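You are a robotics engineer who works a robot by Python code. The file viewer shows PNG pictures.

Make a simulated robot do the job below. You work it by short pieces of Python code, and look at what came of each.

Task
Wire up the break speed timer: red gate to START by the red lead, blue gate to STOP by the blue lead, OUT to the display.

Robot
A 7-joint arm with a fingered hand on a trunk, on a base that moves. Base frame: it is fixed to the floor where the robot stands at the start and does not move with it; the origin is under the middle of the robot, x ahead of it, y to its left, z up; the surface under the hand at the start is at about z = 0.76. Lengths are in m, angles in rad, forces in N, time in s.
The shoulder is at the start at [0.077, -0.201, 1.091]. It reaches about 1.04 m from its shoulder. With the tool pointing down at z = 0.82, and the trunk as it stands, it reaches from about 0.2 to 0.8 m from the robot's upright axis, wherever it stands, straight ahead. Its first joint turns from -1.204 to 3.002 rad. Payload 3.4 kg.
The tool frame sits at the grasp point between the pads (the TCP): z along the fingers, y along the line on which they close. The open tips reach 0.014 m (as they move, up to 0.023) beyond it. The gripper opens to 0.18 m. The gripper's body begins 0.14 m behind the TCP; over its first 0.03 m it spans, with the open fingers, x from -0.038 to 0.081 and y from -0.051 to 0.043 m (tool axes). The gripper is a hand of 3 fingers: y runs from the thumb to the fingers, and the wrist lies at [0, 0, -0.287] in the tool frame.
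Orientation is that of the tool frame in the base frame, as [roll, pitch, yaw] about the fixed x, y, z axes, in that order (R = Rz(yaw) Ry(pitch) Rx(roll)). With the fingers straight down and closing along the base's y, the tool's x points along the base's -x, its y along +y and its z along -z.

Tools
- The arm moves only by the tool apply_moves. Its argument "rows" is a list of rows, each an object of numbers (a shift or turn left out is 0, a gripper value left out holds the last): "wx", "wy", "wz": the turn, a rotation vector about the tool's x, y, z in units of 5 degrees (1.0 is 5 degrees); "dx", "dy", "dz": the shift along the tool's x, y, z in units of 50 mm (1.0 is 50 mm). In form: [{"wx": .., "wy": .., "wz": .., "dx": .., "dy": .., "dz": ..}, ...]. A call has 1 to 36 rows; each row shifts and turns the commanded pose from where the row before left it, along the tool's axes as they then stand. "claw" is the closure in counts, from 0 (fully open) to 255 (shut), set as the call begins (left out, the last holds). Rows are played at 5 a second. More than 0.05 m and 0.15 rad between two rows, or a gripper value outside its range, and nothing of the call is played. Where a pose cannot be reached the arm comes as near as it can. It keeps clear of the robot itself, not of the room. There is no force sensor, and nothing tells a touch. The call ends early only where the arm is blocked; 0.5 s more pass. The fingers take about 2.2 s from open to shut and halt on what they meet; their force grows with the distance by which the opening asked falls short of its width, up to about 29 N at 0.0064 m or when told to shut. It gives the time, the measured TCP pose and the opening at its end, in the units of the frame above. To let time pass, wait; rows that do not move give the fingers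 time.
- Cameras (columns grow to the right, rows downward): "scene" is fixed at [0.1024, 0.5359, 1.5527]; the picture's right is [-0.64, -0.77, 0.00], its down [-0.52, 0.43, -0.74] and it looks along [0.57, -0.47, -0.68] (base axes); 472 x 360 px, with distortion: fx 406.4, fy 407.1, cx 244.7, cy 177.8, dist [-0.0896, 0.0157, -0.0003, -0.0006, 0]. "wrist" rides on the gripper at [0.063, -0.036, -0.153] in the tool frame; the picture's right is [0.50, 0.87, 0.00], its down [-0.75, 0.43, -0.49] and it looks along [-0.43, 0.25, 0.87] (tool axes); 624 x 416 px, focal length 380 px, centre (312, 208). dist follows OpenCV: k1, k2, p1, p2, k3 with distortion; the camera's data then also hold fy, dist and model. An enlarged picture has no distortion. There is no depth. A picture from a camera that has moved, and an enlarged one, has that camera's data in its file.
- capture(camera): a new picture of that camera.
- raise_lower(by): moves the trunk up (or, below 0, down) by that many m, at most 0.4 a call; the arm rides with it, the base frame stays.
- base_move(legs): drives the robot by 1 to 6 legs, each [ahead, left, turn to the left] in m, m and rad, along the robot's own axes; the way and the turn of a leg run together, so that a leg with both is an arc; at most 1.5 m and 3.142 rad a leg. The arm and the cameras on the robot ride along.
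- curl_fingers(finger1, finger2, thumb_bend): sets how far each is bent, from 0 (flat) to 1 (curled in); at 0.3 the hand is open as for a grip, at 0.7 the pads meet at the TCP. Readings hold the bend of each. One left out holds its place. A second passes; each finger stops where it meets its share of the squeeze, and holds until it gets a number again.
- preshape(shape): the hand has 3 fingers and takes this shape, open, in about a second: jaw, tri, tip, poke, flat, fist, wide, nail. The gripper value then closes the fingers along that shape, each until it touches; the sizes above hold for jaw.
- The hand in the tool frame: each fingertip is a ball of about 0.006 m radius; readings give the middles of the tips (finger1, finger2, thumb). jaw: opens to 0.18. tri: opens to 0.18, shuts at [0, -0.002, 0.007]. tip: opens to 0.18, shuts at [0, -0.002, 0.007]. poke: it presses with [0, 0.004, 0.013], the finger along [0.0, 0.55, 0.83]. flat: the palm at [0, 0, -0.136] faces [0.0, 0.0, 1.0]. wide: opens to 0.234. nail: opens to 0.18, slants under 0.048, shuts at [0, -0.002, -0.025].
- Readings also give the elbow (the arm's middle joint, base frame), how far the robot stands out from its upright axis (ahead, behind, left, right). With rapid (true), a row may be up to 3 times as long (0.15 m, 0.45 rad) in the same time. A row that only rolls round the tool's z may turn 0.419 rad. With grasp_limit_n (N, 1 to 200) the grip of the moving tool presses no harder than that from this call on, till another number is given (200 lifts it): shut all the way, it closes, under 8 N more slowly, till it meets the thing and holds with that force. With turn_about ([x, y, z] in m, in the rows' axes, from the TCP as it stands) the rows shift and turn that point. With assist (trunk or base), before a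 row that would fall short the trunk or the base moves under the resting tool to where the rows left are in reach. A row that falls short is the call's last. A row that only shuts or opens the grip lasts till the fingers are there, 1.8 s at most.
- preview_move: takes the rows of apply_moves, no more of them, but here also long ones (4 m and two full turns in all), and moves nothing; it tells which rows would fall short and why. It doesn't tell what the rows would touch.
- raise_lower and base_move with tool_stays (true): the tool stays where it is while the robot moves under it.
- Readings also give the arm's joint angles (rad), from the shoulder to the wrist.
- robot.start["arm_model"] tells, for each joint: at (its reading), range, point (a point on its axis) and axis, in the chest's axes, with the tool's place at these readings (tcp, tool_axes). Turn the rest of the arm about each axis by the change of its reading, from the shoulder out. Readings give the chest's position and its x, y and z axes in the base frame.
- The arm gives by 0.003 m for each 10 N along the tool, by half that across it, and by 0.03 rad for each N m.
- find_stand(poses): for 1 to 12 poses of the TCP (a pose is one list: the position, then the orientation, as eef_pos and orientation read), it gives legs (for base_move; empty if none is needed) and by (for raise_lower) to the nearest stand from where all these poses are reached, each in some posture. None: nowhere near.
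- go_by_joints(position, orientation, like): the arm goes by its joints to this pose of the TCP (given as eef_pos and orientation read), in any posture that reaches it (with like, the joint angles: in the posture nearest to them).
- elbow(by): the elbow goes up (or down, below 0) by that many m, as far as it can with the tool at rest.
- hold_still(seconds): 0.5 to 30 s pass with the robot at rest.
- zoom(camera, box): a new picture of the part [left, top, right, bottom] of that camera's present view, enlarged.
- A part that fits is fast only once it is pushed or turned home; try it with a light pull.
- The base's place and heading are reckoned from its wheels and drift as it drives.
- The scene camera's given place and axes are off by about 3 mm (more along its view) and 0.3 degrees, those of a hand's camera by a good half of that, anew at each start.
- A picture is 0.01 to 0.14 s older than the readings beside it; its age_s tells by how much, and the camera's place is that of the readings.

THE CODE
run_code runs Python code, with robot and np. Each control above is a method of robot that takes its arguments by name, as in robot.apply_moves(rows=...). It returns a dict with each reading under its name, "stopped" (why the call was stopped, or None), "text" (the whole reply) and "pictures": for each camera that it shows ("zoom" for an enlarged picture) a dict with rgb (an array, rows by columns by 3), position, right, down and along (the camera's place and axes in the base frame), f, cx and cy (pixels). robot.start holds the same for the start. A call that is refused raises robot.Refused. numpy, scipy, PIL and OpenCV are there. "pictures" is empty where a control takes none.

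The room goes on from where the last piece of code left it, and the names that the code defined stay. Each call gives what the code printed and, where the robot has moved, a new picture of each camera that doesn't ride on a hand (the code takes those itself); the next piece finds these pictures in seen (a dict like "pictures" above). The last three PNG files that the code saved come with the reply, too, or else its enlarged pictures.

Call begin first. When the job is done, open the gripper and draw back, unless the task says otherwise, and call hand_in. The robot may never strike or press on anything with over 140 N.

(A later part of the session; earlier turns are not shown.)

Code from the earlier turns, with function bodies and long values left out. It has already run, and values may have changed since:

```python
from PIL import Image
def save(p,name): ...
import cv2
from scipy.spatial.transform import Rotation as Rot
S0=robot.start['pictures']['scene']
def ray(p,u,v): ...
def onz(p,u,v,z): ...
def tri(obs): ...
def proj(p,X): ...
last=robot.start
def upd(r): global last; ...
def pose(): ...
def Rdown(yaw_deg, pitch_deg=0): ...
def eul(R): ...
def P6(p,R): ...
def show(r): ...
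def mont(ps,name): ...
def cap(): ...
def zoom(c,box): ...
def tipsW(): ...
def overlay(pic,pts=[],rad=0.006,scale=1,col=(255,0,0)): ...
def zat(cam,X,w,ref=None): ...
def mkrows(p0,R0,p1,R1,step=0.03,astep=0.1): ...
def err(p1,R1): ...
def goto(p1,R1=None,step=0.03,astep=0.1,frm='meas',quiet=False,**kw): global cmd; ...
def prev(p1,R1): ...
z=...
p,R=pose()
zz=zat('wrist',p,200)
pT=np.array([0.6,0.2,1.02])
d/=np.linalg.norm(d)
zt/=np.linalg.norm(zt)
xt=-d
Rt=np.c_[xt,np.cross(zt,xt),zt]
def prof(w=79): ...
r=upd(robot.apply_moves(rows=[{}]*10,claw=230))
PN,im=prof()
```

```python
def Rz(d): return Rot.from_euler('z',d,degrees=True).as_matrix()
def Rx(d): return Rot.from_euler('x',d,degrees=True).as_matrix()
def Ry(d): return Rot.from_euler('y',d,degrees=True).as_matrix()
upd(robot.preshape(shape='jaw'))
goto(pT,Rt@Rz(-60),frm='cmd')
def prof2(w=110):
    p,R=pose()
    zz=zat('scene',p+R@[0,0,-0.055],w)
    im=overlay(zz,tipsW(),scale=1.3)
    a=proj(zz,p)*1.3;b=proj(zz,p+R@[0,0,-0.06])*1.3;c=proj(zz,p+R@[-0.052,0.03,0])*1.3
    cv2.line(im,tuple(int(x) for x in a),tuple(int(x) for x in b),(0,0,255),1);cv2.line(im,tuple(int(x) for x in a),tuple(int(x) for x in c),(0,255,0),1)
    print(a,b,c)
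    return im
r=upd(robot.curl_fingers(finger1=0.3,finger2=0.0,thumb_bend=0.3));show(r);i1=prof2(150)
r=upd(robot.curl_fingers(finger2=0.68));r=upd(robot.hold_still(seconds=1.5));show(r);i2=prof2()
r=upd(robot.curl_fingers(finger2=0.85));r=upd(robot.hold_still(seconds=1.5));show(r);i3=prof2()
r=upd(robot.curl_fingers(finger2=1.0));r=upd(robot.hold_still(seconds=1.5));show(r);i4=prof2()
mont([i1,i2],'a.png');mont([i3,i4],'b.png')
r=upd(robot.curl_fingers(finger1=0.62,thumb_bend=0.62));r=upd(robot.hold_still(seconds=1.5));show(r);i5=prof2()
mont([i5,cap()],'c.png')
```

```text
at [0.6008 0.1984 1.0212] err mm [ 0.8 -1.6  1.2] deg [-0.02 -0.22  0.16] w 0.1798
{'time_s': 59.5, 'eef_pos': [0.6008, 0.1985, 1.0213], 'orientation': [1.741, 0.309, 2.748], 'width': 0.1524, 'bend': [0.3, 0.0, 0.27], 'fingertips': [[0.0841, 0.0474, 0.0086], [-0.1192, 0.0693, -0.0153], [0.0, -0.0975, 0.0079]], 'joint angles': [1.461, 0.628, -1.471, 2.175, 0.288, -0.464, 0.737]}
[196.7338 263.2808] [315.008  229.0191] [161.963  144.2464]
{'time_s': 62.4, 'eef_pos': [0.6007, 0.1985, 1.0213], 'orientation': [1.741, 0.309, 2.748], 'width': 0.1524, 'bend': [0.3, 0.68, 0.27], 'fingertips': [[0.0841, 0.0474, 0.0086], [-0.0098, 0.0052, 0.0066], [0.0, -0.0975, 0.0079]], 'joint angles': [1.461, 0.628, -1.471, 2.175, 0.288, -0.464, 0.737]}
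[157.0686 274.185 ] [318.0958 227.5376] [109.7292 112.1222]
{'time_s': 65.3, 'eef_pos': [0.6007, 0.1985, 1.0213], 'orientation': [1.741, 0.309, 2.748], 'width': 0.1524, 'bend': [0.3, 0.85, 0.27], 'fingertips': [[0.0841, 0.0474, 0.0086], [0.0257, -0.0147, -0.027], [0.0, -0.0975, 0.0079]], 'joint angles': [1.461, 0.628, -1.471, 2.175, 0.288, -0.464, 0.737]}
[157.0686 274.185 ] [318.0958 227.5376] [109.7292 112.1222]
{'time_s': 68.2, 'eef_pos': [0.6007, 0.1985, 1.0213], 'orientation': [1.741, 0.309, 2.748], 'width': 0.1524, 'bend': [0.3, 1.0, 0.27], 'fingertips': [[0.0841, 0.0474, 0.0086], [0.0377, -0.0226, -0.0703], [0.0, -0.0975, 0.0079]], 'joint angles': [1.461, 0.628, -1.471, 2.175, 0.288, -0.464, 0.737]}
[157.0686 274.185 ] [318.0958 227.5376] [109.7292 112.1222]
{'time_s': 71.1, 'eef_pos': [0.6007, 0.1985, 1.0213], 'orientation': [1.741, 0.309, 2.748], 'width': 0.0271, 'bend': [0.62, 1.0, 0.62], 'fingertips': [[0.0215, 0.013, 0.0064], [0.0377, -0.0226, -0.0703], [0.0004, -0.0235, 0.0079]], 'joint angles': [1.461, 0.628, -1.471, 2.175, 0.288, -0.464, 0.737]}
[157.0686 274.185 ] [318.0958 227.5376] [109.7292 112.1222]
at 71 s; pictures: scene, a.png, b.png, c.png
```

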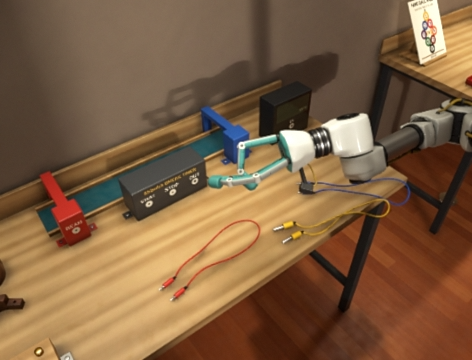

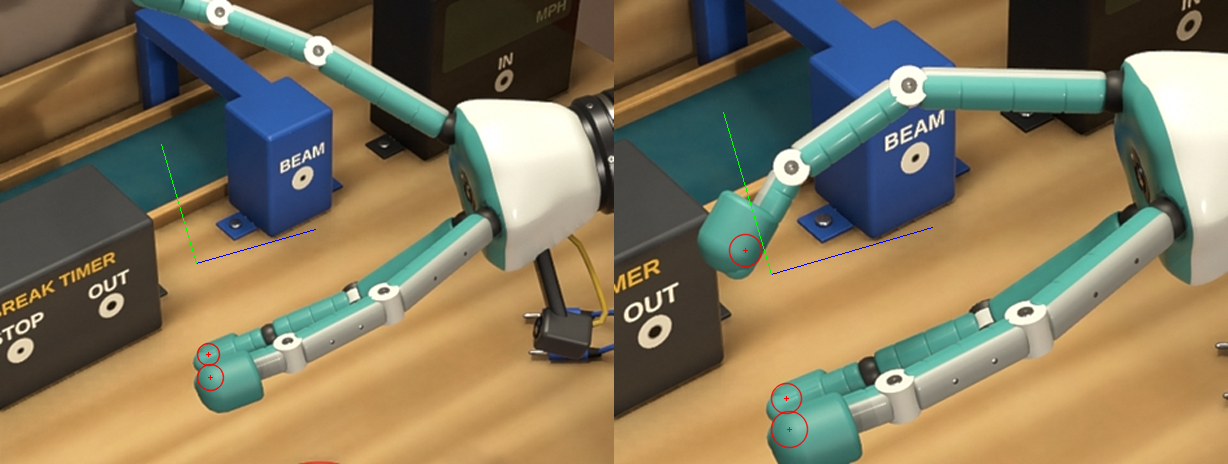

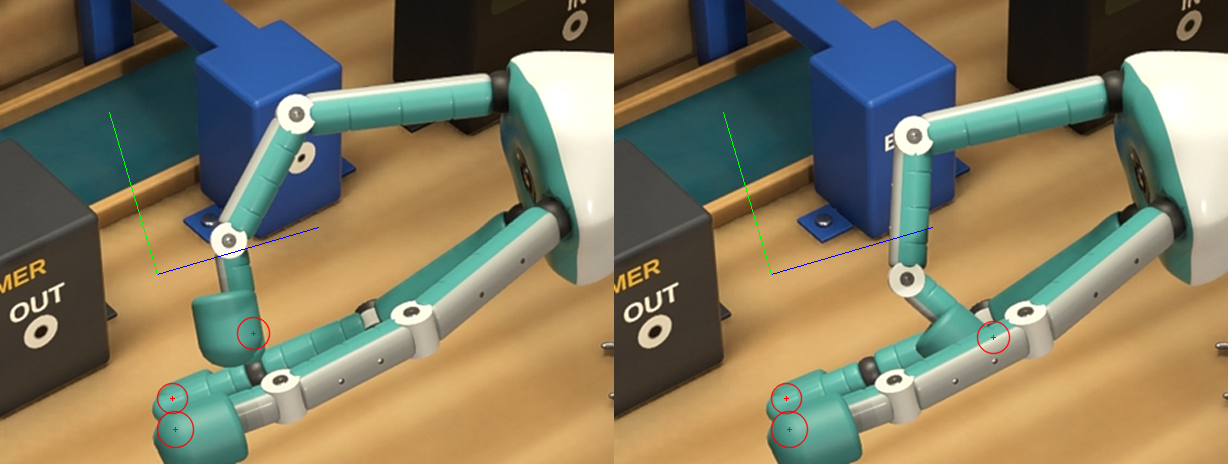

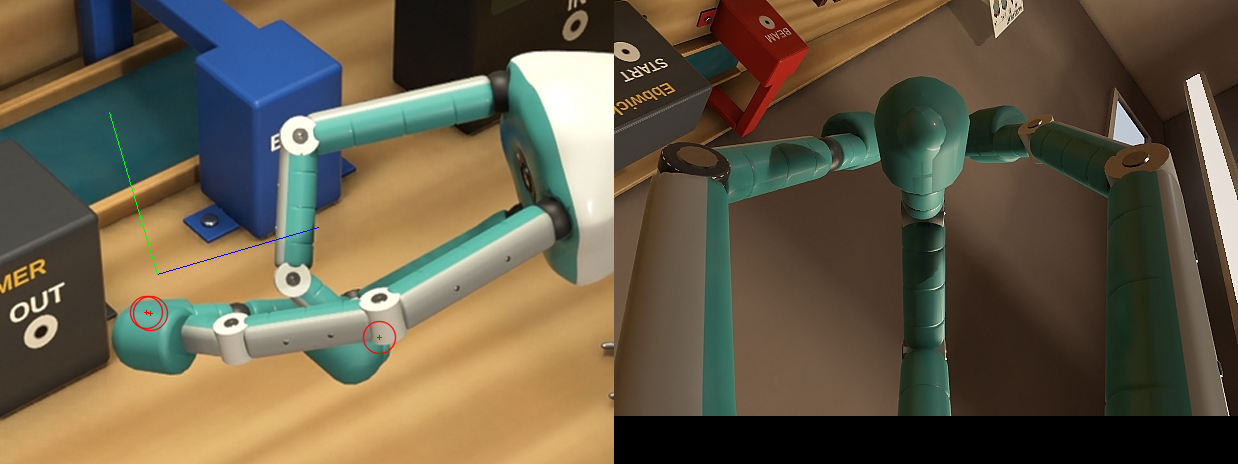

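```python
r=upd(robot.curl_fingers(finger1=0.3,thumb_bend=0.3))
upd(robot.preshape(shape='nail'));r=upd(robot.hold_still(seconds=1.0));show(r)
r=upd(robot.apply_moves(rows=[{}]*12,claw=250));show(r)
r=upd(robot.curl_fingers(finger1=0.55,thumb_bend=0.55));r=upd(robot.hold_still(seconds=1.0));show(r)
r=upd(robot.curl_fingers(finger1=0.66,thumb_bend=0.66));r=upd(robot.hold_still(seconds=1.0));show(r);i5=prof2()
mont([i5,cap()],'c.png')
r=upd(robot.apply_moves(rows=[{}]*3));show(r)
```

```text
{'time_s': 74.4, 'eef_pos': [0.6007, 0.1985, 1.0213], 'orientation': [1.741, 0.309, 2.748], 'width': 0.18, 'bend': [0.3, 0.3, 0.3], 'fingertips': [[0.0836, 0.0476, 0.0084], [-0.0827, 0.048, 0.0081], [-0.0001, -0.0958, 0.0066]], 'joint angles': [1.461, 0.628, -1.471, 2.175, 0.288, -0.464, 0.737]}
{'time_s': 81.8, 'eef_pos': [0.6007, 0.1985, 1.0213], 'orientation': [1.741, 0.309, 2.748], 'width': 0.0037, 'bend': [0.74, 0.74, 0.48], 'fingertips': [[0.0067, 0.0041, -0.0252], [-0.0066, 0.0043, -0.0255], [0.0006, -0.0077, -0.025]], 'joint angles': [1.461, 0.628, -1.471, 2.175, 0.288, -0.464, 0.737]}
{'time_s': 84.2, 'eef_pos': [0.6007, 0.1985, 1.0213], 'orientation': [1.741, 0.309, 2.748], 'width': 0.0543, 'bend': [0.55, 0.74, 0.55], 'fingertips': [[0.0346, 0.0192, 0.0066], [-0.0066, 0.0043, -0.0255], [-0.0003, -0.0398, 0.007]], 'joint angles': [1.461, 0.628, -1.471, 2.175, 0.288, -0.464, 0.737]}
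{'time_s': 86.1, 'eef_pos': [0.6007, 0.1985, 1.0213], 'orientation': [1.741, 0.309, 2.748], 'width': 0.0113, 'bend': [0.66, 0.74, 0.66], 'fingertips': [[0.0131, 0.0072, 0.0065], [-0.0066, 0.0043, -0.0255], [-0.0007, -0.0146, 0.007]], 'joint angles': [1.461, 0.628, -1.471, 2.175, 0.288, -0.464, 0.737]}
[157.0686 274.185 ] [318.0958 227.5376] [109.7292 112.1222]
{'time_s': 86.8, 'eef_pos': [0.6007, 0.1985, 1.0213], 'orientation': [1.741, 0.309, 2.748], 'width': 0.0113, 'bend': [0.66, 0.74, 0.66], 'fingertips': [[0.0131, 0.0072, 0.0065], [-0.0066, 0.0043, -0.0255], [-0.0007, -0.0146, 0.007]], 'joint angles': [1.461, 0.628, -1.471, 2.175, 0.288, -0.464, 0.737]}
at 87 s; pictures: scene, c.png
```

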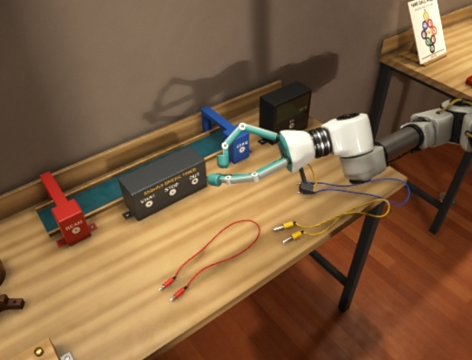

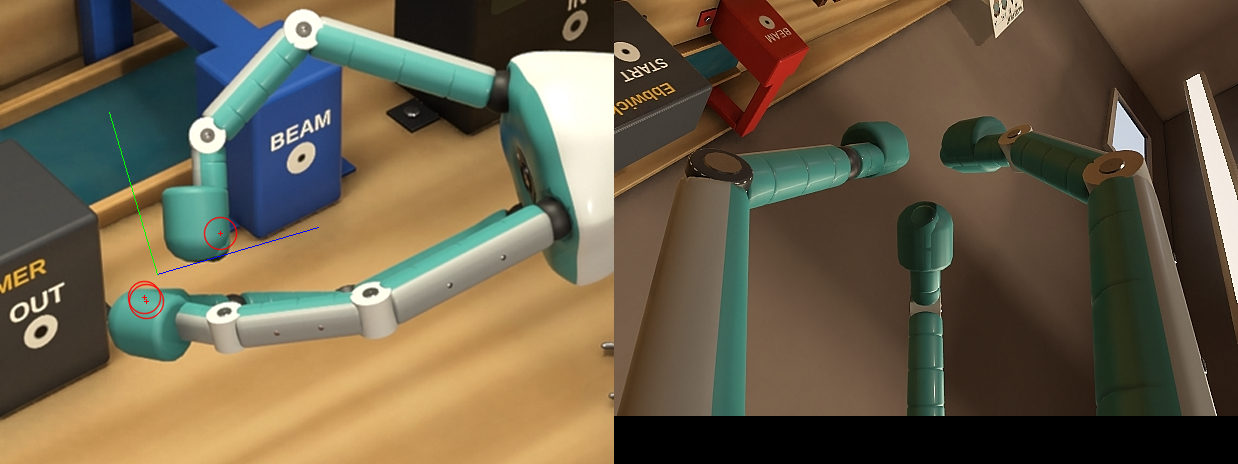

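```python
from scipy.optimize import least_squares
AM=robot.start['arm_model'];q0=np.array(AM['at']);QR=np.array(AM['range']);PT=np.array(AM['point']);AX=np.array(AM['axis']);AX/=np.linalg.norm(AX,axis=1)[:,None]
def fkc(q):
    R=np.eye(3);t=np.zeros(3);js=[]
    for i in range(7):
        js.append(R@PT[i]+t)
        Ri=Rot.from_rotvec(AX[i]*(q[i]-q0[i])).as_matrix()
        t=t+R@(PT[i]-Ri@PT[i]);R=R@Ri
    return R@np.array(AM['tcp'])+t,R@np.array(AM['tool_axes']).T,js
def chest(): return np.array(last['chest position']),np.array(last['chest axes']).T
def fk(q,ch=None):
    c,C=ch or chest();p,R,js=fkc(q);return c+C@p,C@R,[c+C@j for j in js]
p,R,js=fk(np.array(last['joint angles']));print(p,pose()[0],Rot.from_matrix(R@pose()[1].T).as_rotvec(),js[3],last['elbow'])
U=np.array([0.8660,-0.5,0]);L=np.array([0.5,0.8660,0]);Z=np.array([0,0,1.])
def Rp(psi,th=24,roll=0,pitch=0):
    t=np.radians(th);f=np.cos(t)*U+np.sin(t)*Z;g=-np.sin(t)*U+np.cos(t)*Z
    T=np.c_[f,-L,-g]   # plug frame (forward,left,up) in tool axes
    M=Rz(psi)@Ry(pitch)@Rx(roll)@T.T
    return Rot.from_matrix(M).as_matrix()
CP=np.array([0.0058,-0.0033,0.0075])
mid=QR.mean(1);half=(QR[:,1]-QR[:,0])/2
def ik(p,R,qi,ch=None,wm=0.01):
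    def res(q):
        a,B,js=fk(q,ch);return np.r_[(a-p)*3,Rot.from_matrix(B@R.T).as_rotvec(),wm*((q-mid)/half)**3]
    s=least_squares(res,np.clip(qi,QR[:,0]+1e-3,QR[:,1]-1e-3),bounds=(QR[:,0],QR[:,1]),max_nfev=60)
    return s.x,np.linalg.norm(s.fun[:6])
c,C=chest()
tg={'rp1':([0.608,0.338,0.77],Rp(99)),'rp2':([0.57,0.333,0.77],Rp(99)),'rg':([0.84,0.451,0.8],Rp(0)),'st':([0.8,0.263,0.8],Rp(0)),
'bp':([0.63,-0.13,0.77],Rp(55)),'bg':([0.84,-0.07,0.8],Rp(0)),'sp':([0.8,0.194,0.8],Rp(0)),'yp':([0.53,0.03,0.77],Rp(80)),'ou':([0.8,0.125,0.8],Rp(0)),'in':([0.8,-0.25,0.8],Rp(0))}
for b in [(0.12,0.0),(0.12,0.25)]:
  ch=(c+np.array([*b,0]),C);print('base',b)
  for k,(p,R) in tg.items():
    out=''
    for qi in [[1.8,0.2,-1.6,1.4,1.6,-1.5,2.0],[1.8,0.2,-1.6,1.4,-1.5,1.5,0.]]:
        q,e=ik(np.array(p),R,np.array(qi),ch);out+=f' {np.round(q,2)} e={e:.3f} |'
    print(k,out)
```

```text
[0.596  0.201  1.0242] [0.6007 0.1985 1.0213] [-0.0024 -0.0045  0.0005] [ 0.3932 -0.4021  0.9952] [0.3926, -0.4007, 0.993]
base (0.12, 0.0)
rp1  [ 1.58 -0.07 -1.55  1.63  1.41 -1.2   2.06] e=0.000 | [ 1.63 -0.1  -1.59  1.22 -1.52  1.14 -1.49] e=0.000 |
rp2  [ 1.56 -0.05 -1.56  1.75  1.35 -1.21  2.17] e=0.000 | [ 1.64 -0.08 -1.59  1.35 -1.56  1.13 -1.37] e=0.000 |
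rg  [ 1.38 -0.4  -1.15  0.93  0.68 -1.36  3.  ] e=0.480 | [ 1.66 -0.4  -1.42  0.71 -2.13  1.22  0.06] e=0.348 |
st  [ 1.08 -0.4  -0.87  1.27  0.15 -1.8   3.  ] e=0.121 | [ 1.8  -0.27 -1.66  0.87 -1.87  1.35  0.14] e=0.000 |
bp  [ 1.13  1.1  -1.11  2.46  1.18 -1.31  2.41] e=0.000 | [ 1.46  1.12 -1.37  2.09 -1.72  1.15 -1.06] e=0.000 |
bg  [ 2.39  0.15 -2.57  1.61  2.15 -0.64  3.  ] e=0.198 | [ 1.82  0.55 -1.68  1.5  -1.87  1.27 -0.03] e=0.000 |
sp  [ 1.04 -0.38 -0.82  1.34  0.08 -1.9   3.  ] e=0.000 | [ 1.84 -0.07 -1.71  1.12 -1.84  1.33  0.2 ] e=0.000 |
yp  [ 0.68  0.35 -0.74  2.51  0.96 -2.01  2.12] e=0.018 | [ 1.58  0.75 -1.53  2.19 -1.75  1.16 -1.01] e=0.000 |
ou  [ 2.47 -0.33 -2.57  1.43  2.58 -0.64  3.  ] e=0.217 | [ 1.87  0.11 -1.73  1.32 -1.83  1.31  0.22] e=0.000 |
in  [ 0.95  0.72 -0.66  2.03  0.79 -1.78  2.9 ] e=0.000 | [ 1.72  0.99 -1.53  1.7  -1.88  1.26 -0.29] e=0.000 |
base (0.12, 0.25)
rp1  [ 1.54  0.57 -1.49  2.16  1.46 -1.23  1.93] e=0.000 | [ 1.59  0.54 -1.54  1.77 -1.51  1.18 -1.59] e=0.000 |
rp2  [ 1.51  0.6  -1.49  2.28  1.4  -1.24  2.02] e=0.000 | [ 1.59  0.58 -1.55  1.89 -1.55  1.17 -1.49] e=0.000 |
rg  [ 1.14 -0.39 -0.82  1.16  0.15 -1.79  3.  ] e=0.000 | [ 1.81 -0.13 -1.67  0.93 -1.84  1.31  0.07] e=0.000 |
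st  [ 2.46 -0.06 -2.57  1.6   2.37 -0.62  3.  ] e=0.241 | [ 1.87  0.39 -1.73  1.54 -1.86  1.3   0.17] e=0.000 |
bp  [ 0.47  1.65 -0.46  2.18  1.7  -1.    1.66] e=0.000 | [ 0.44  1.58 -0.46  1.8  -1.3   1.07 -1.89] e=0.000 |
bg  [ 1.09  0.88 -0.8   1.87  0.94 -1.57  2.81] e=0.000 | [ 1.68  1.02 -1.48  1.51 -1.82  1.21 -0.53] e=0.000 |
sp  [ 2.44  0.13 -2.57  1.69  2.2  -0.63  3.  ] e=0.246 | [ 1.85  0.56 -1.7   1.63 -1.88  1.29  0.09] e=0.000 |
yp  [ 1.19  1.51 -1.17  2.51  1.61 -1.12  1.64] e=0.026 | [ 0.99  1.48 -0.99  2.17 -1.43  1.15 -1.84] e=0.000 |
ou  [ 2.44  0.35 -2.57  1.78  2.02 -0.65  3.  ] e=0.235 | [ 1.81  0.72 -1.65  1.69 -1.9   1.29 -0.02] e=0.000 |
in  [ 1.08  1.25 -0.83  1.77  1.21 -1.31  2.54] e=0.000 | [ 1.51  1.29 -1.3   1.38 -1.68  1.16 -0.96] e=0.000 |
at 87 s; pictures: none, as the robot has not moved
```

```python
pp=np.array([0.58,0.05,1.0]);q,e=ik(pp,Rp(0),np.array([1.8,0.5,-1.7,1.6,-1.85,1.3,0]));print(q,e)
r=upd(robot.go_by_joints(position=[float(x) for x in pp],orientation=[float(x) for x in eul(Rp(0))],like=[float(x) for x in q]));show(r)
cmd=[pp,Rp(0)]
r=upd(robot.base_move(legs=[[0.12,0.26,0.0]]));print(r['text'])
```

```text
[ 2.2697  0.3439 -1.682   1.6827 -1.4975  1.482   0.283 ] 3.978073586552024e-05
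{'time_s': 90.3, 'eef_pos': [0.5798, 0.05, 1.0], 'orientation': [-2.921, -0.36, -0.567], 'width': 0.0112, 'bend': [0.66, 0.74, 0.66], 'fingertips': [[0.0131, 0.0072, 0.0065], [-0.0066, 0.0043, -0.0255], [-0.0007, -0.0146, 0.007]], 'joint angles': [2.246, 0.344, -1.653, 1.691, -1.518, 1.506, 0.298]}
time_s: 93.2
eef_pos: [0.7, 0.2873, 1.0011]
orientation: [-2.911, -0.352, -0.573]
width: 0.0112
shape: fingers
bend: [0.66, 0.74, 0.66]
fingertips: [[0.0131, 0.0072, 0.0065], [-0.0066, 0.0043, -0.0255], [-0.0007, -0.0146, 0.007]]
joint angles: [2.246, 0.349, -1.653, 1.693, -1.518, 1.504, 0.297]
elbow: [0.5263, -0.054, 1.268]
trunk travel left (down, up): [-0.203, 0.339]
robot x, y, heading: [0.1188, 0.2482, 0.003]
stands out: [0.602, 0.277, 0.26, 0.383]
chest position: [0.1798, 0.236, 1.0975]
chest axes: [[0.9817, 0.0021, -0.1905], [0.0002, 0.9999, 0.0123], [0.1906, -0.0122, 0.9816]]
at 93 s; pictures: scene
```

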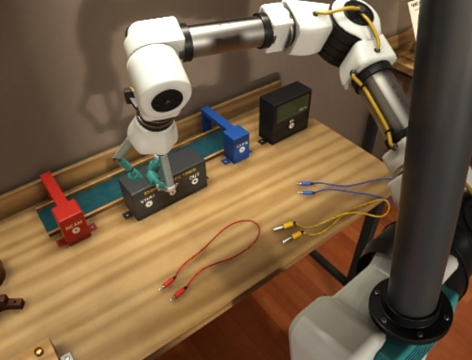

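```python
r=upd(robot.curl_fingers(finger1=0.35,thumb_bend=0.35));r=upd(robot.hold_still(seconds=1.0));show(r)
cmd=[*pose()]
CAMP=np.array([0.063,-0.036,-0.153])
_p,_R=pose();_c=cap()
print(_R.T@(_c['position']-_p),_R.T@_c['right'],_R.T@_c['down'],_R.T@_c['along'])
def viewpose(X,R,dist=0.27,up=0.2):
    al=np.array([-0.43,0.25,0.87]);dn=np.array([-0.75,0.43,-0.49]);d=al-up*dn;d/=np.linalg.norm(d)
    return np.array(X)-R@(CAMP+d*dist)
def go(p1,R1=None,**kw):
    r=goto(p1,R1,frm='cmd',**kw)
    e,a=err(*cmd)
    if np.linalg.norm(e)>0.006 or np.linalg.norm(a)>1.5: print('!!! LARGE ERROR',r['text'])
    return r
SK={'rg':np.array([0.854,0.451,0.797]),'st':np.array([0.817,0.263,0.797]),'sp':np.array([0.817,0.194,0.797]),'ou':np.array([0.817,0.125,0.797])}
for n,R in [('a',Rp(0,55)),('b',Rp(25,55)),('c',Rp(-25,55))]:
    pv=viewpose(SK['st'],R);print(pv,prev(pv,R)[:120])
R=Rp(0,55);go(viewpose(SK['st'],R),R)
c=cap();z=zat('wrist',SK['st'],104,c);mont([c,z],'a.png')
```

```text
{'time_s': 95.8, 'eef_pos': [0.7013, 0.2951, 0.9999], 'orientation': [-2.918, -0.359, -0.567], 'width': 0.1325, 'bend': [0.35, 0.74, 0.36], 'fingertips': [[0.0744, 0.043, 0.007], [-0.0066, 0.0043, -0.0255], [0.0, -0.0844, 0.0071]], 'joint angles': [2.246, 0.34, -1.653, 1.688, -1.518, 1.508, 0.297]}
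[ 0.0629 -0.0354 -0.1554] [ 0.4994  0.8664 -0.0021] [-0.7539  0.4334 -0.4938] [-0.4269  0.2482  0.8696]
[0.7402 0.2639 0.8669] every row is in reach
fingertips at the last pose, as now bent (base frame): [[0.769, 0.191, 0.898], [0.713, 0.266, 0.87
[0.7471 0.2313 0.8669] every row is in reach
fingertips at the last pose, as now bent (base frame): [[0.804, 0.178, 0.898], [0.723, 0.223, 0.87
[0.7478 0.2962 0.8669] every row is in reach
fingertips at the last pose, as now bent (base frame): [[0.742, 0.218, 0.898], [0.724, 0.309, 0.87
at [0.7384 0.2666 0.8673] err mm [-1.8  2.7  0.4] deg [-0.03  0.17  0.18] w 0.1325
at 98 s; pictures: scene, a.png
```

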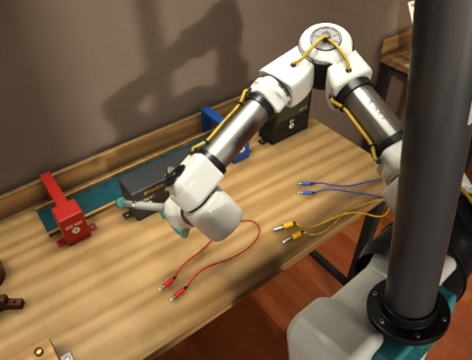

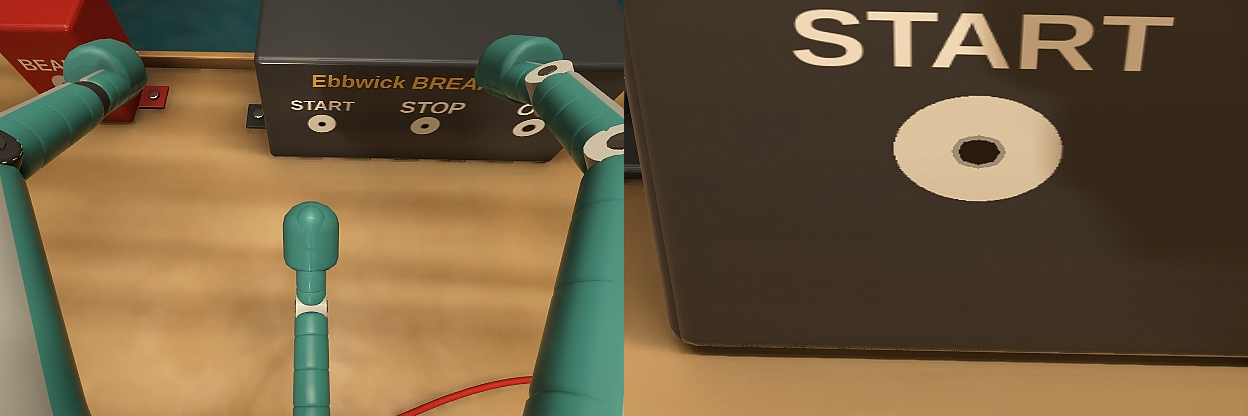

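```python
def findhole(z,dbg=None):
    im=np.asarray(z['rgb']).astype(np.uint8);g=cv2.GaussianBlur(im.min(axis=2),(0,0),1.0)
    best=None
    for th in [50,70,90,110,130,150]:
        m=(g>th).astype(np.uint8)
        cs,h=cv2.findContours(m,cv2.RETR_CCOMP,cv2.CHAIN_APPROX_NONE)
        if h is None: continue
        for i,c in enumerate(cs):
            if h[0][i][3]!=-1 or len(c)<60: continue
            kids=[j for j in range(len(cs)) if h[0][j][3]==i and len(cs[j])>12]
            if not kids: continue
            k=max(kids,key=lambda j:cv2.contourArea(cs[j]))
            e=cv2.fitEllipse(c);ei=cv2.fitEllipse(cs[k])
            A=np.pi*e[1][0]*e[1][1]/4
            fit=abs(cv2.contourArea(c)/A-1);ratio=cv2.contourArea(cs[k])/A
            if fit<0.02 and 0.03<ratio<0.3 and np.hypot(e[0][0]-ei[0][0],e[0][1]-ei[0][1])<0.1*max(e[1]):
                sc=fit-1e-6*A
                if best is None or sc<best[0]: best=(sc,e,ei)
    return best and best[1:]
OBS=[]
def obs_sock(names,w=104):
    c=cap();out=[]
    for n in names:
        u,v=proj(c,SK[n])
        if not(15<u<609 and 15<v<401): continue
        z=zat('wrist',SK[n],w,c);f=findhole(z)
        if f:
            OBS.append((n,{k:z[k] for k in z if k!='rgb'},f[0][0],f[1][0],f[0][1]));out.append((n,np.round(f[0][0],1),np.round(f[1][0],1),np.round(f[0][1],1),np.round(f[1][1],1)))
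    print(out);return c
cs=[obs_sock(SK)]
for R,X,d,up in [(Rp(25,55),SK['st'],0.27,0.2),(Rp(-25,55),SK['st'],0.27,0.2),(Rp(0,35),SK['st'],0.27,0.15),(Rp(0,65),SK['sp'],0.33,0.1)]:
    go(viewpose(X,R,d,up),R);cs.append(obs_sock(SK))
mont(cs[1:3],'a.png');mont(cs[3:5],'b.png')
```

```text
[('st', array([353.4, 148. ]), array([354.3, 151.6]), array([106.1, 169.2]), array([24.9, 41.3])), ('sp', array([383.9, 157.8]), array([383. , 161.4]), array([ 99. , 175.1]), array([25.5, 45.3])), ('ou', array([417.7, 170.2]), array([416.6, 173.5]), array([ 91.4, 197.9]), array([35.6, 77.2]))]
at [0.7437 0.233  0.8676] err mm [-3.4  1.7  0.7] deg [-0.31 -0.09 -0.02] w 0.1325
[('rg', array([332.1,  99.7]), array([330.6, 102. ]), array([ 66.6, 172.6]), array([18.6, 44.3])), ('st', array([355.4, 169.6]), array([354.5, 173. ]), array([ 95.2, 170.5]), array([22.6, 41.7])), ('sp', array([384. , 192.7]), array([381.3, 195.7]), array([101.1, 179. ]), array([26.8, 47.2])), ('ou', array([419.9, 218. ]), array([416.6, 220.8]), array([104.1, 216.7]), array([40.5, 84.5]))]
at [0.747  0.298  0.8671] err mm [-0.8  1.8  0.2] deg [0.02 0.38 0.11] w 0.1325
[('st', array([362.2, 131. ]), array([364.5, 133.9]), array([ 95.3, 170.1]), array([22.6, 41.4])), ('sp', array([389. , 132.2]), array([389.8, 135.4]), array([ 80.5, 171.4]), array([21.3, 43.8]))]
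at [0.7805 0.2659 0.8932] err mm [-0.8  2.1  0.8] deg [ 0.14 -0.04 -0.04] w 0.1325
[('st', array([364.2, 180.6]), array([364.8, 183.8]), array([ 41.3, 165.8]), array([10.5, 41.9])), ('sp', array([395.9, 195.5]), array([394.3, 198.8]), array([ 40.1, 174.3]), array([10.2, 43.8])), ('ou', array([421. , 207.6]), array([419.3, 210.8]), array([ 34.7, 190.1]), array([16.8, 85.8]))]
at [0.7065 0.1974 0.9167] err mm [-2.4  2.5  0.7] deg [ 0.04  0.19 -0.05] w 0.1325
[('st', array([353.3, 157.4]), array([353.9, 159.8]), array([ 87.8, 137.2]), array([21.3, 33.4])), ('sp', array([367.8, 166.7]), array([367.3, 169.1]), array([ 89.9, 134.6]), array([23.1, 35. ])), ('ou', array([390.7, 173.4]), array([390.2, 175.7]), array([ 88.9, 141.4]), array([34.9, 55.8]))]
at 105 s; pictures: scene, a.png, b.png
```

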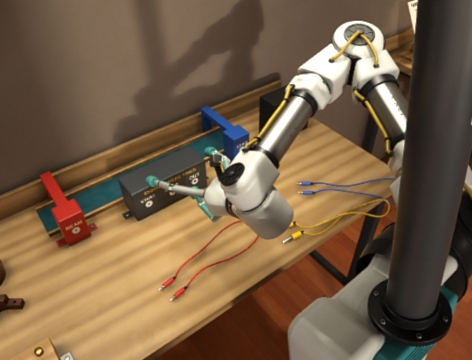

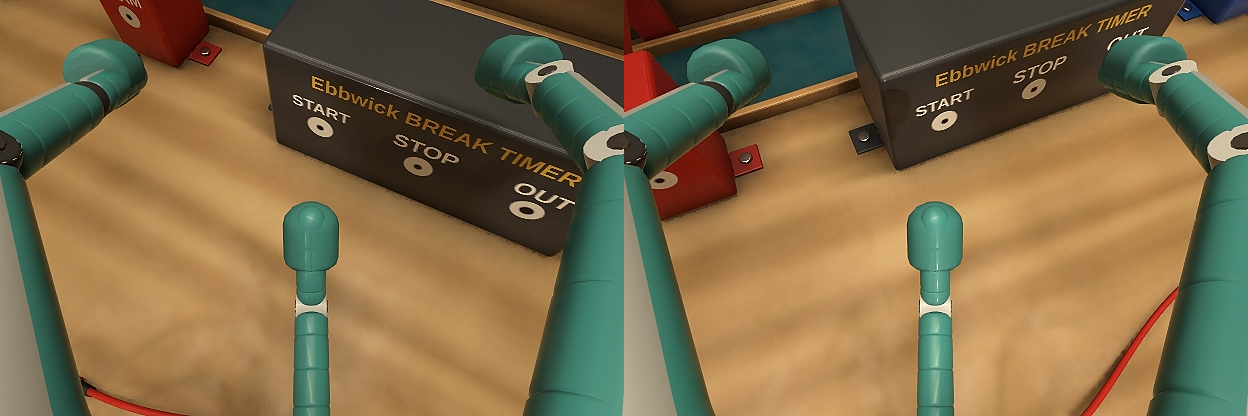

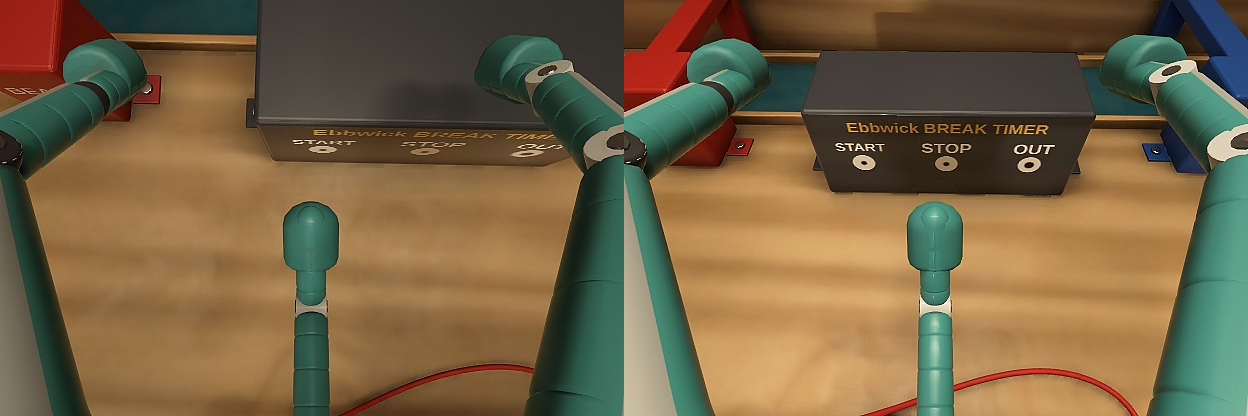

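```python
cs=[]
for R,X,d,up in [(Rp(30,55),SK['rg'],0.30,0.2),(Rp(0,55),SK['rg'],0.25,0.15),(Rp(-20,50),SK['rg'],0.27,0.2),(Rp(0,35),SK['rg'],0.27,0.15),(Rp(20,40),SK['rg'],0.27,0.1),(Rp(10,60),(SK['rg']+SK['st'])/2,0.38,0.1)]:
    pv=viewpose(X,R,d,up)
    t=prev(pv,R)
    if not t.startswith('every'): print(t);continue
    go(pv,R);cs.append(obs_sock(SK))
mont(cs[0:2],'a.png');mont(cs[-2:],'b.png')
def corr(z,x):
    # camera correction in camera axes: shift x[:3], turn x[3:6]
    C=np.c_[z['right'],z['down'],z['along']];C2=C@Rot.from_rotvec(x[3:6]).as_matrix()
    w=dict(z);w['position']=z['position']+C@x[:3];w['right'],w['down'],w['along']=C2.T;return w
def bundle(OBS,x0=np.zeros(6)):
    names=sorted({o[0] for o in OBS})
    def res(x):
        out=[]
        for n,z,uv,uv2,_ in OBS:
            X=x[6+3*names.index(n):][:3];w=corr(z,x)
            d=(X-w['position'])@w['along'];out+=list((proj(w,X)-uv)*d/z['f']/0.0007)
        return np.r_[out,x[:3]/0.002,x[3:6]/0.004]
    s=least_squares(res,np.r_[x0,np.concatenate([SK[n] for n in names])],x_scale=0.001)
    cov=np.linalg.inv(s.jac.T@s.jac);sd=np.sqrt(np.diag(cov))
    print('cam',s.x[:6],sd[:6]);print('res mm',np.round(s.fun[:-6]*0.7,1))
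    for i,n in enumerate(names): print(n,s.x[6+3*i:9+3*i],sd[6+3*i:9+3*i])
    return s.x[:6],{n:s.x[6+3*i:9+3*i] for i,n in enumerate(names)}
XC,SK2=bundle(OBS)
```

```text
at [0.7714 0.406  0.8922] err mm [-0.2  1.5  1.1] deg [-0.18  0.03 -0.18] w 0.1325
[('rg', array([367.7, 196.5]), array([365.7, 198.8]), array([ 77.6, 149.7]), array([21. , 39.3]))]
at [0.7973 0.4546 0.8595] err mm [-1.7  2.8  1.7] deg [ 0.04  0.01 -0.34] w 0.1325
[('rg', array([397.2, 160.7]), array([396.6, 164.6]), array([102.4, 179.8]), array([26.8, 47.3]))]
at [0.7872 0.4784 0.8739] err mm [-1.   2.5  0.5] deg [-0.15  0.2  -0.17] w 0.1325
[('rg', array([394.7, 153.9]), array([395.2, 157.4]), array([ 83. , 166.4]), array([22.3, 43.7]))]
at [0.8158 0.4536 0.8928] err mm [-2.5  1.8  0.4] deg [-0.1  -0.22 -0.09] w 0.1325
[('rg', array([391.2, 202.3]), array([390.5, 205.4]), array([ 39.8, 165.8]), array([10.7, 41. ]))]
at [0.8227 0.4427 0.8937] err mm [-1.7  1.6  0.9] deg [-0.04 -0.03 -0.03] w 0.1325
[('rg', array([382.9, 226.3]), array([380.9, 229. ]), array([ 43.5, 166.3]), array([11.8, 42.6]))]
at [0.7118 0.3381 0.965 ] err mm [ 1.2  2.1 -0.4] deg [-0.16  0.06 -0.03] w 0.1325
[('rg', array([353.9, 182. ]), array([353. , 183.8]), array([ 63.3, 113.4]), array([18.4, 31.8])), ('st', array([359. , 170.3]), array([359.1, 172.5]), array([ 68.9, 128.9]), array([16.8, 31.2])), ('sp', array([380.2, 180.9]), array([379.1, 183. ]), array([ 65.5, 138.5]), array([17.9, 36.1]))]
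cam [ 0.0009  0.0012 -0.0035 -0.0017 -0.0025  0.0028] [0.0009 0.0009 0.0011 0.0028 0.0024 0.0023]
res mm [ 1.   0.4  0.8  0.4  0.5  0.5  0.  -0.1  0.2 -0.3  0.2 -0.3  0.2 -0.2
 -0.3  0.2 -0.4  0.3 -0.1 -0.1 -0.1 -0.1 -0.2 -0.2 -0.7 -0.2 -0.5 -0.3
 -0.4 -0.1 -0.2  0.3  0.3  0.5  0.  -0.7  0.2 -0.1 -0.4 -0.4 -0.1  0.2
  0.1  0.1  0.2  0.1]
ou [0.8136 0.1153 0.8057] [0.0011 0.001  0.0014]
rg [0.8512 0.4416 0.8071] [0.0007 0.0007 0.0014]
sp [0.815  0.1861 0.8065] [0.0008 0.0008 0.0014]
st [0.8168 0.2567 0.8066] [0.0008 0.0007 0.0014]
at 116 s; pictures: scene, a.png, b.png
```

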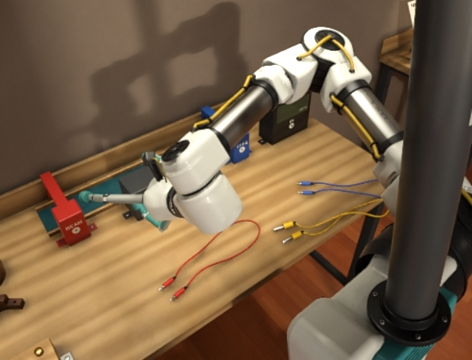

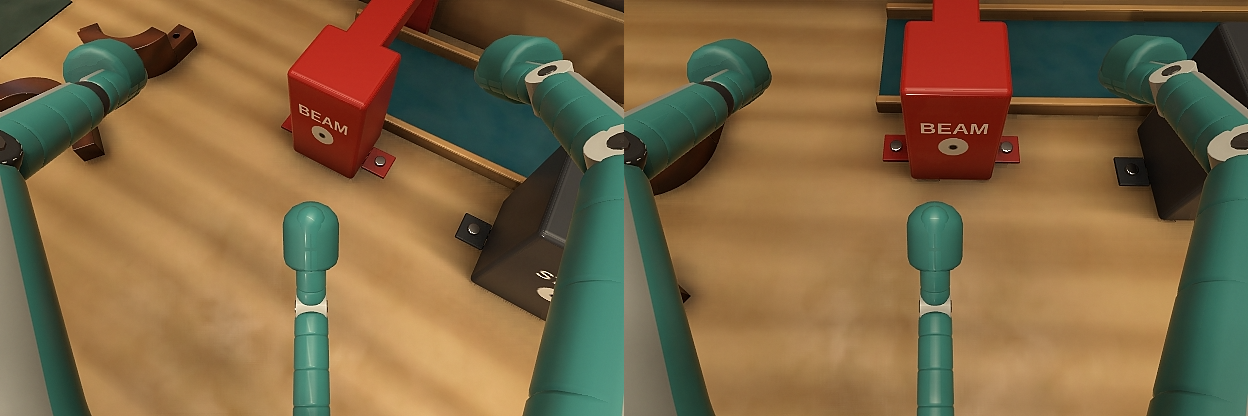

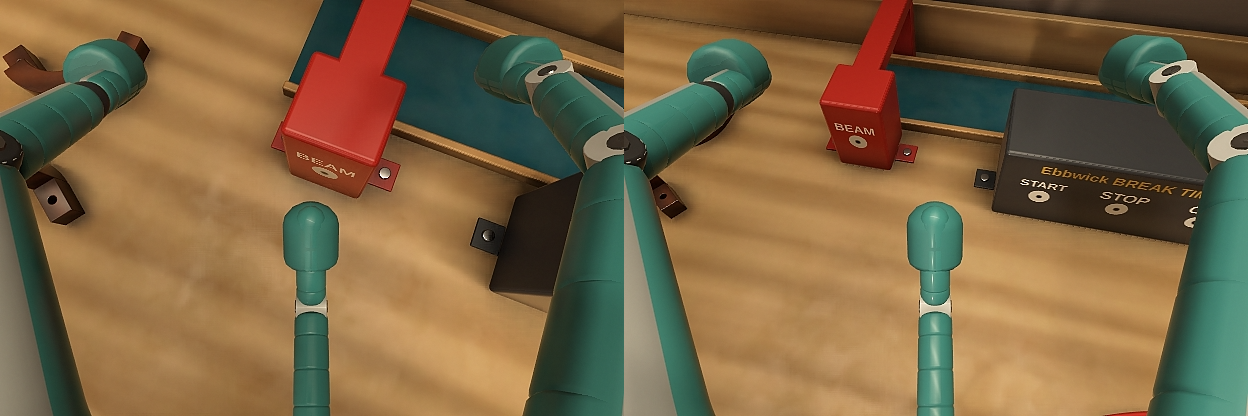

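```python
SK.update(SK2)
def cc(z): return corr(z,XC)
def pinchpos(X,R): return np.array(X)-R@CP
R=Rp(45,24);go([0.68,0.36,0.93],R)
R=Rp(99,24);X1=np.array([0.607,0.33,0.763])
go(pinchpos(X1+[0,0,0.09],R),R);show(last)
c=cap();zA=zat('wrist',X1+[-0.015,0.005,0],170,c);mont([c,zA],'a.png')
R=Rp(70,45);go(viewpose(X1,R,0.24,0.15),R)
c=cap();zB=zat('wrist',X1+[-0.015,0.005,0],170,c);mont([c,zB],'b.png')
R=Rp(120,10);go(viewpose(X1,R,0.24,0.15),R);show(last)
c=cap();zC=zat('wrist',X1+[-0.015,0.005,0],170,c);mont([c,zC],'c.png')
```

```text
at [0.6783 0.3616 0.9318] err mm [-1.7  1.6  1.8] deg [ 0.15  0.21 -0.03] w 0.1325
at [0.6071 0.3238 0.8589] err mm [-1.3  2.8  1.8] deg [ 0.19  0.01 -0.1 ] w 0.1325
{'time_s': 121.3, 'eef_pos': [0.6071, 0.3238, 0.8589], 'orientation': [-2.921, -0.363, 1.162], 'width': 0.1325, 'bend': [0.35, 0.74, 0.36], 'fingertips': [[0.0744, 0.043, 0.007], [-0.0066, 0.0043, -0.0255], [0.0, -0.0844, 0.0071]], 'joint angles': [1.759, 0.578, -1.522, 1.815, -1.361, 1.246, -1.566]}
at [0.5889 0.295  0.8231] err mm [-3.8  2.  -0.2] deg [-0.17  0.1  -0.19] w 0.1325
at [0.6029 0.3334 0.836 ] err mm [-2.4  2.   0.9] deg [-0.05  0.26 -0.25] w 0.1325
{'time_s': 126.0, 'eef_pos': [0.6029, 0.3334, 0.836], 'orientation': [-3.049, -0.15, 1.559], 'width': 0.1325, 'bend': [0.35, 0.74, 0.36], 'fingertips': [[0.0744, 0.043, 0.007], [-0.0066, 0.0043, -0.0255], [0.0, -0.0844, 0.0071]], 'joint angles': [1.82, 0.365, -1.604, 1.676, -1.391, 1.433, -1.836]}
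at 126 s; pictures: scene, a.png, b.png, c.png
```

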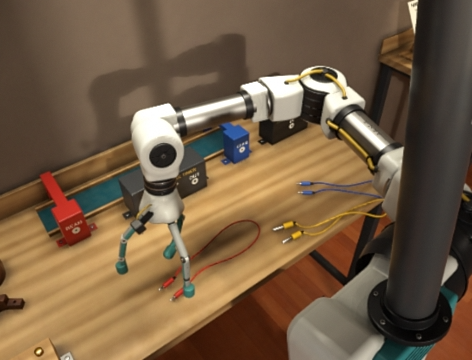

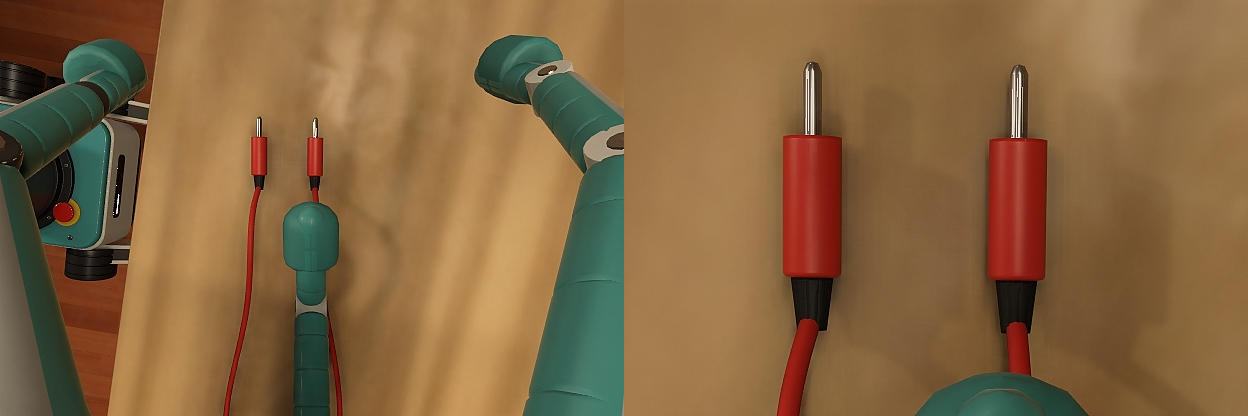

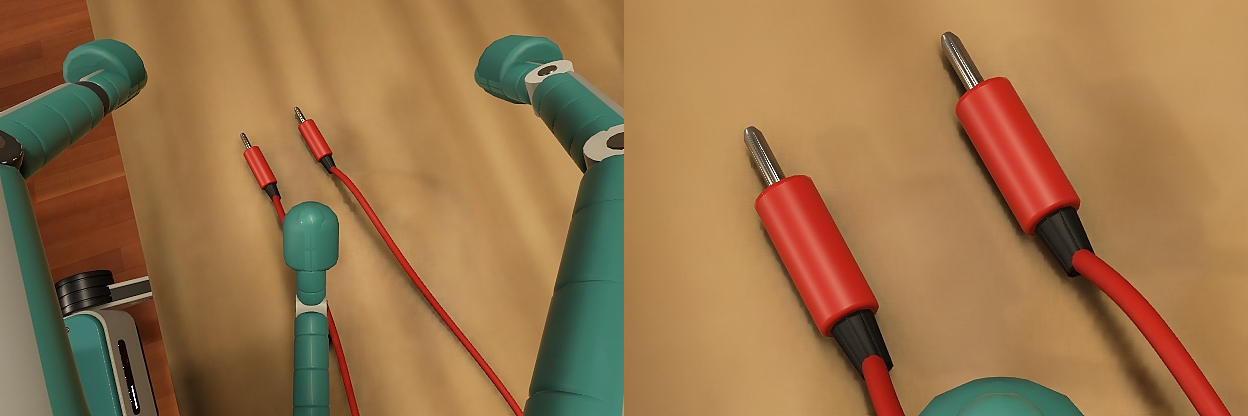

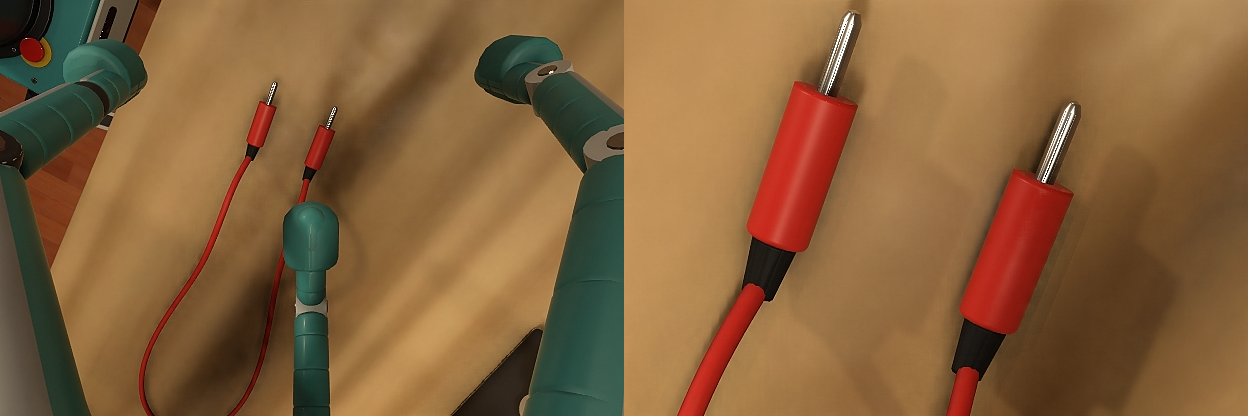

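```python
def projs(p,Xs):
    q=np.asarray(Xs)-p['position'];z=q@p['along']
    return np.c_[p['f']*(q@p['right'])/z+p['cx'],p['f']*(q@p['down'])/z+p['cy']]
def dirv(yaw,pit): # pit>0: pin up
    y,p=np.radians([yaw,pit]);return np.array([np.cos(y)*np.cos(p),np.sin(y)*np.cos(p),np.sin(p)])
ANG=np.linspace(0,2*np.pi,48,endpoint=False)
def revolve(C,d,prof):
    a=np.cross(d,[0.1,0.05,1.]);a/=np.linalg.norm(a);b=np.cross(d,a)
    return np.concatenate([C+d*s+r*(np.outer(np.cos(ANG),a)+np.outer(np.sin(ANG),b)) for s,r in prof])
PL={'red':dict(L=0.026,r=0.0055,pl=0.014,pr=0.0018),'blue':dict(L=0.026,r=0.0055,pl=0.014,pr=0.0018),'yellow':dict(L=0.026,r=0.0085,pl=0.024,pr=0.004)}
def bodyprof(m,e=0.0007): return [(-m['L']/2,m['r']-e),(-m['L']/2+e,m['r']),(m['L']/2-e,m['r']),(m['L']/2,m['r']-e)]
def hull(p,pts):
    uv=projs(p,pts);i=cv2.convexHull(uv.astype(np.float32),returnPoints=False)[:,0];return uv[i]
def sdist(H,P):
    E=np.roll(H,-1,0)-H;ln=np.linalg.norm(E,axis=1);k=ln>1e-6;H=H[k];E=E[k]/ln[k,None]
    N=np.c_[E[:,1],-E[:,0]]
    if ((H.mean(0)-H)*N).sum(1).mean()>0: N=-N
    return (P@N.T-(H*N).sum(1)).max(1)
def cmask(z,col):
    im=np.asarray(z['rgb']).astype(float)+3;r,g,b=im[...,0],im[...,1],im[...,2]
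    if col=='red': return ((r>1.9*g)&(r>45)).astype(np.uint8)
    if col=='blue': return ((b>1.25*g)&(b>1.3*r)&(b>30)).astype(np.uint8)
    if col=='yellow': return ((b<0.3*g)&(g>0.6*r)&(r>70)).astype(np.uint8)
def contour(z,col,C,m):
    M=cmask(z,col);d=(C-z['position'])@z['along'];k=int(m['r']*z['f']/d*1.0)|1
    M=cv2.morphologyEx(M,cv2.MORPH_CLOSE,np.ones((3,3),np.uint8))
    M2=cv2.morphologyEx(M,cv2.MORPH_OPEN,cv2.getStructuringElement(cv2.MORPH_ELLIPSE,(k,k)))
    M2=cv2.dilate(M2,np.ones((k//4|1,k//4|1),np.uint8))&M
    cs,_=cv2.findContours(M2,cv2.RETR_EXTERNAL,cv2.CHAIN_APPROX_NONE);uv=proj(z,C)
    c=min([c for c in cs if len(c)>20],key=lambda c:np.linalg.norm(c[:,0].mean(0)-uv))
    return c[:,0].astype(float)
def fitplug(zs,col,C,yaw,pit=0,fixz=None,fixpit=False,free=False,cor=True):
    m=dict(PL[col]);zs=[cc(z) if cor else z for z in zs];Ps=[contour(z,col,np.array(C),m) for z in zs]
    def res(x):
        if free: m['L'],m['r']=x[5],x[6]
        pts=revolve(x[:3],dirv(x[3]*1000,x[4]*1000),bodyprof(m));out=[]
        for z,P in zip(zs,Ps): out.append((sdist(hull(z,pts),P[::3])+0.5)*((x[:3]-z['position'])@z['along'])/z['f']/0.0002)
        if fixz is not None: out.append([(x[2]-fixz)/1e-6])
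        if fixpit: out.append([(x[4]*1000-pit)*100])
        return np.concatenate(out)
    x0=np.r_[C,yaw/1000,pit/1000]
    if fixz is not None: x0[2]=fixz
    if free: x0=np.r_[x0,m['L'],m['r']]
    s=least_squares(res,x0,x_scale=0.001,loss='soft_l1',diff_step=None)
    s=least_squares(res,s.x,x_scale=0.001,loss='cauchy')
    x=s.x;print('plug',x[:3],'yaw',round(x[3]*1000,1),'pit',round(x[4]*1000,1),x[5:],'med res mm',round(np.median(abs(s.fun))*0.2,3))
    return x[:3],x[3]*1000,x[4]*1000
def drawplug(z,col,C,yaw,pit,im=None,cor=True,color=(0,255,255)):
    m=PL[col];z=cc(z) if cor else z;im=np.asarray(z['rgb']).astype(np.uint8).copy() if im is None else im;d=dirv(yaw,pit)
    for pr in [bodyprof(m),[(m['L']/2,m['pr']),(m['L']/2+m['pl']-0.002,m['pr']),(m['L']/2+m['pl'],m['pr']*0.5)]]:
        cv2.polylines(im,[np.round(hull(z,revolve(C,d,pr))*8).astype(np.int32)],True,color,1,cv2.LINE_AA,3)
    return im
f1=fitplug([zA,zB,zC],'red',X1,99,free=True)
f2=fitplug([zA,zB,zC],'red',X1+[-0.038,-0.005,0],99,free=True)
for z in [zA,zB,zC]: fitplug([z],'red',f1[0],99,fixz=f1[0][2],fixpit=True)
mont([drawplug(z,'red',*f2,im=drawplug(z,'red',*f1)) for z in [zA,zB]],'a.png')
```

```text
plug [0.6074 0.3355 0.7695] yaw 97.9 pit 0.8 [0.026  0.0055] med res mm 0.094
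plug [0.5694 0.3302 0.7692] yaw 97.8 pit 0.9 [0.0261 0.0055] med res mm 0.127
plug [0.6074 0.3354 0.7695] yaw 97.8 pit 0.0 [] med res mm 0.066
plug [0.6073 0.3356 0.7695] yaw 97.5 pit -0.0 [] med res mm 0.123
plug [0.6075 0.3355 0.7695] yaw 98.0 pit -0.0 [] med res mm 0.049
at 126 s; pictures: a.png
```

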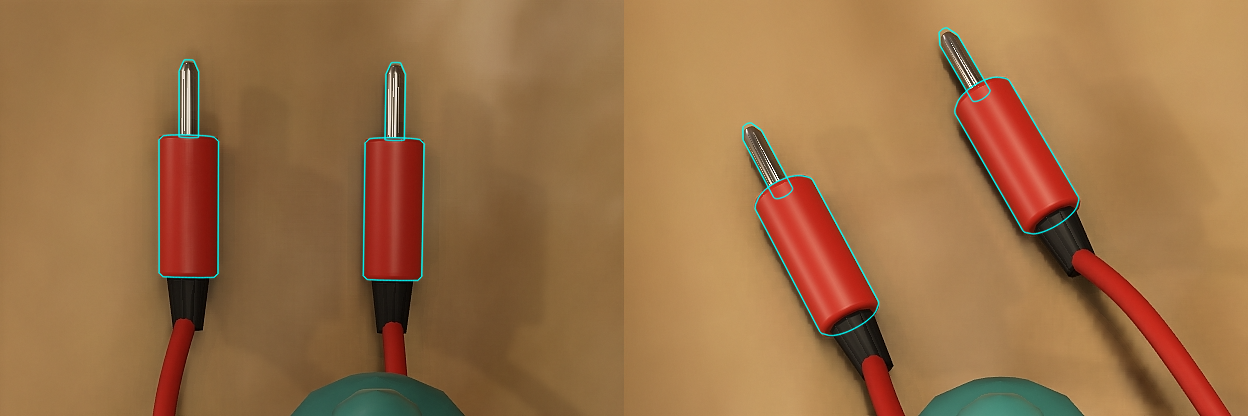

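```python
def go(p1,R1=None,adapt=0.4,**kw):
    r=goto(p1,R1,frm='cmd',**kw)
    e,a=err(*cmd)
    if np.linalg.norm(e)>0.007 or np.linalg.norm(a)>1.5: print('!!! LARGE ERROR',r['text'])
    elif adapt:
        cmd[0]=cmd[0]+adapt*e;cmd[1]=Rot.from_rotvec(np.radians(a)*adapt).as_matrix()@cmd[1]
    return r
cmd[0]=cmd[0]+np.array([-0.002,0.002,0.0008])
def curl(**kw):
    r=upd(robot.curl_fingers(**kw));print('bend',r['bend'],'tips',r['fingertips'],'gap',round(np.linalg.norm(np.array(r['fingertips'][0])-r['fingertips'][2])-0.012,4));return r
C1,y1,_=f1
R=Rp(y1,24,-3);G=C1-dirv(y1,0)*0.005
go(pinchpos(G+[0,0,0.07],R),R)
curl(finger1=0.64,thumb_bend=0.64)
go(pinchpos(G+[0,0,0.028],R),R,step=0.015);show(last)
c=cap();z=zat('wrist',C1,170,c)
f=fitplug([z],'red',C1,y1,fixz=C1[2],fixpit=True);fitplug([z],'red',C1,y1,fixpit=True)
im=drawplug(z,'red',*f)
zz=dict(cc(z));zz['rgb']=im
mont([c,overlay(zz,tipsW())],'a.png')
save(zat('scene',C1+[0,0,0.02],79),'b.png')
```

```text
at [0.6098 0.3213 0.8436] err mm [ 0.7 -0.1  0. ] deg [ 0.06  0.22 -0.07] w 0.1325
bend [0.62, 0.74, 0.64] tips [[0.0204, 0.0119, 0.008], [-0.0066, 0.0043, -0.0255], [-0.0002, -0.0218, 0.0083]] gap 0.0275
at [0.6086 0.3205 0.8023] err mm [-0.5 -0.9  0.7] deg [-0.02  0.32 -0.05] w 0.0203
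{'time_s': 129.7, 'eef_pos': [0.6086, 0.3205, 0.8023], 'orientation': [-2.965, -0.385, 1.159], 'width': 0.0203, 'bend': [0.64, 0.74, 0.64], 'fingertips': [[0.0184, 0.01, 0.007], [-0.0066, 0.0043, -0.0255], [0.0009, -0.0198, 0.0067]], 'joint angles': [1.689, 0.597, -1.585, 1.854, -1.494, 1.141, -1.539]}
plug [0.6067 0.336  0.7695] yaw 97.9 pit 0.0 [] med res mm 0.026
plug [0.6067 0.336  0.7688] yaw 97.9 pit 0.0 [] med res mm 0.026
at 130 s; pictures: scene, a.png, b.png
```

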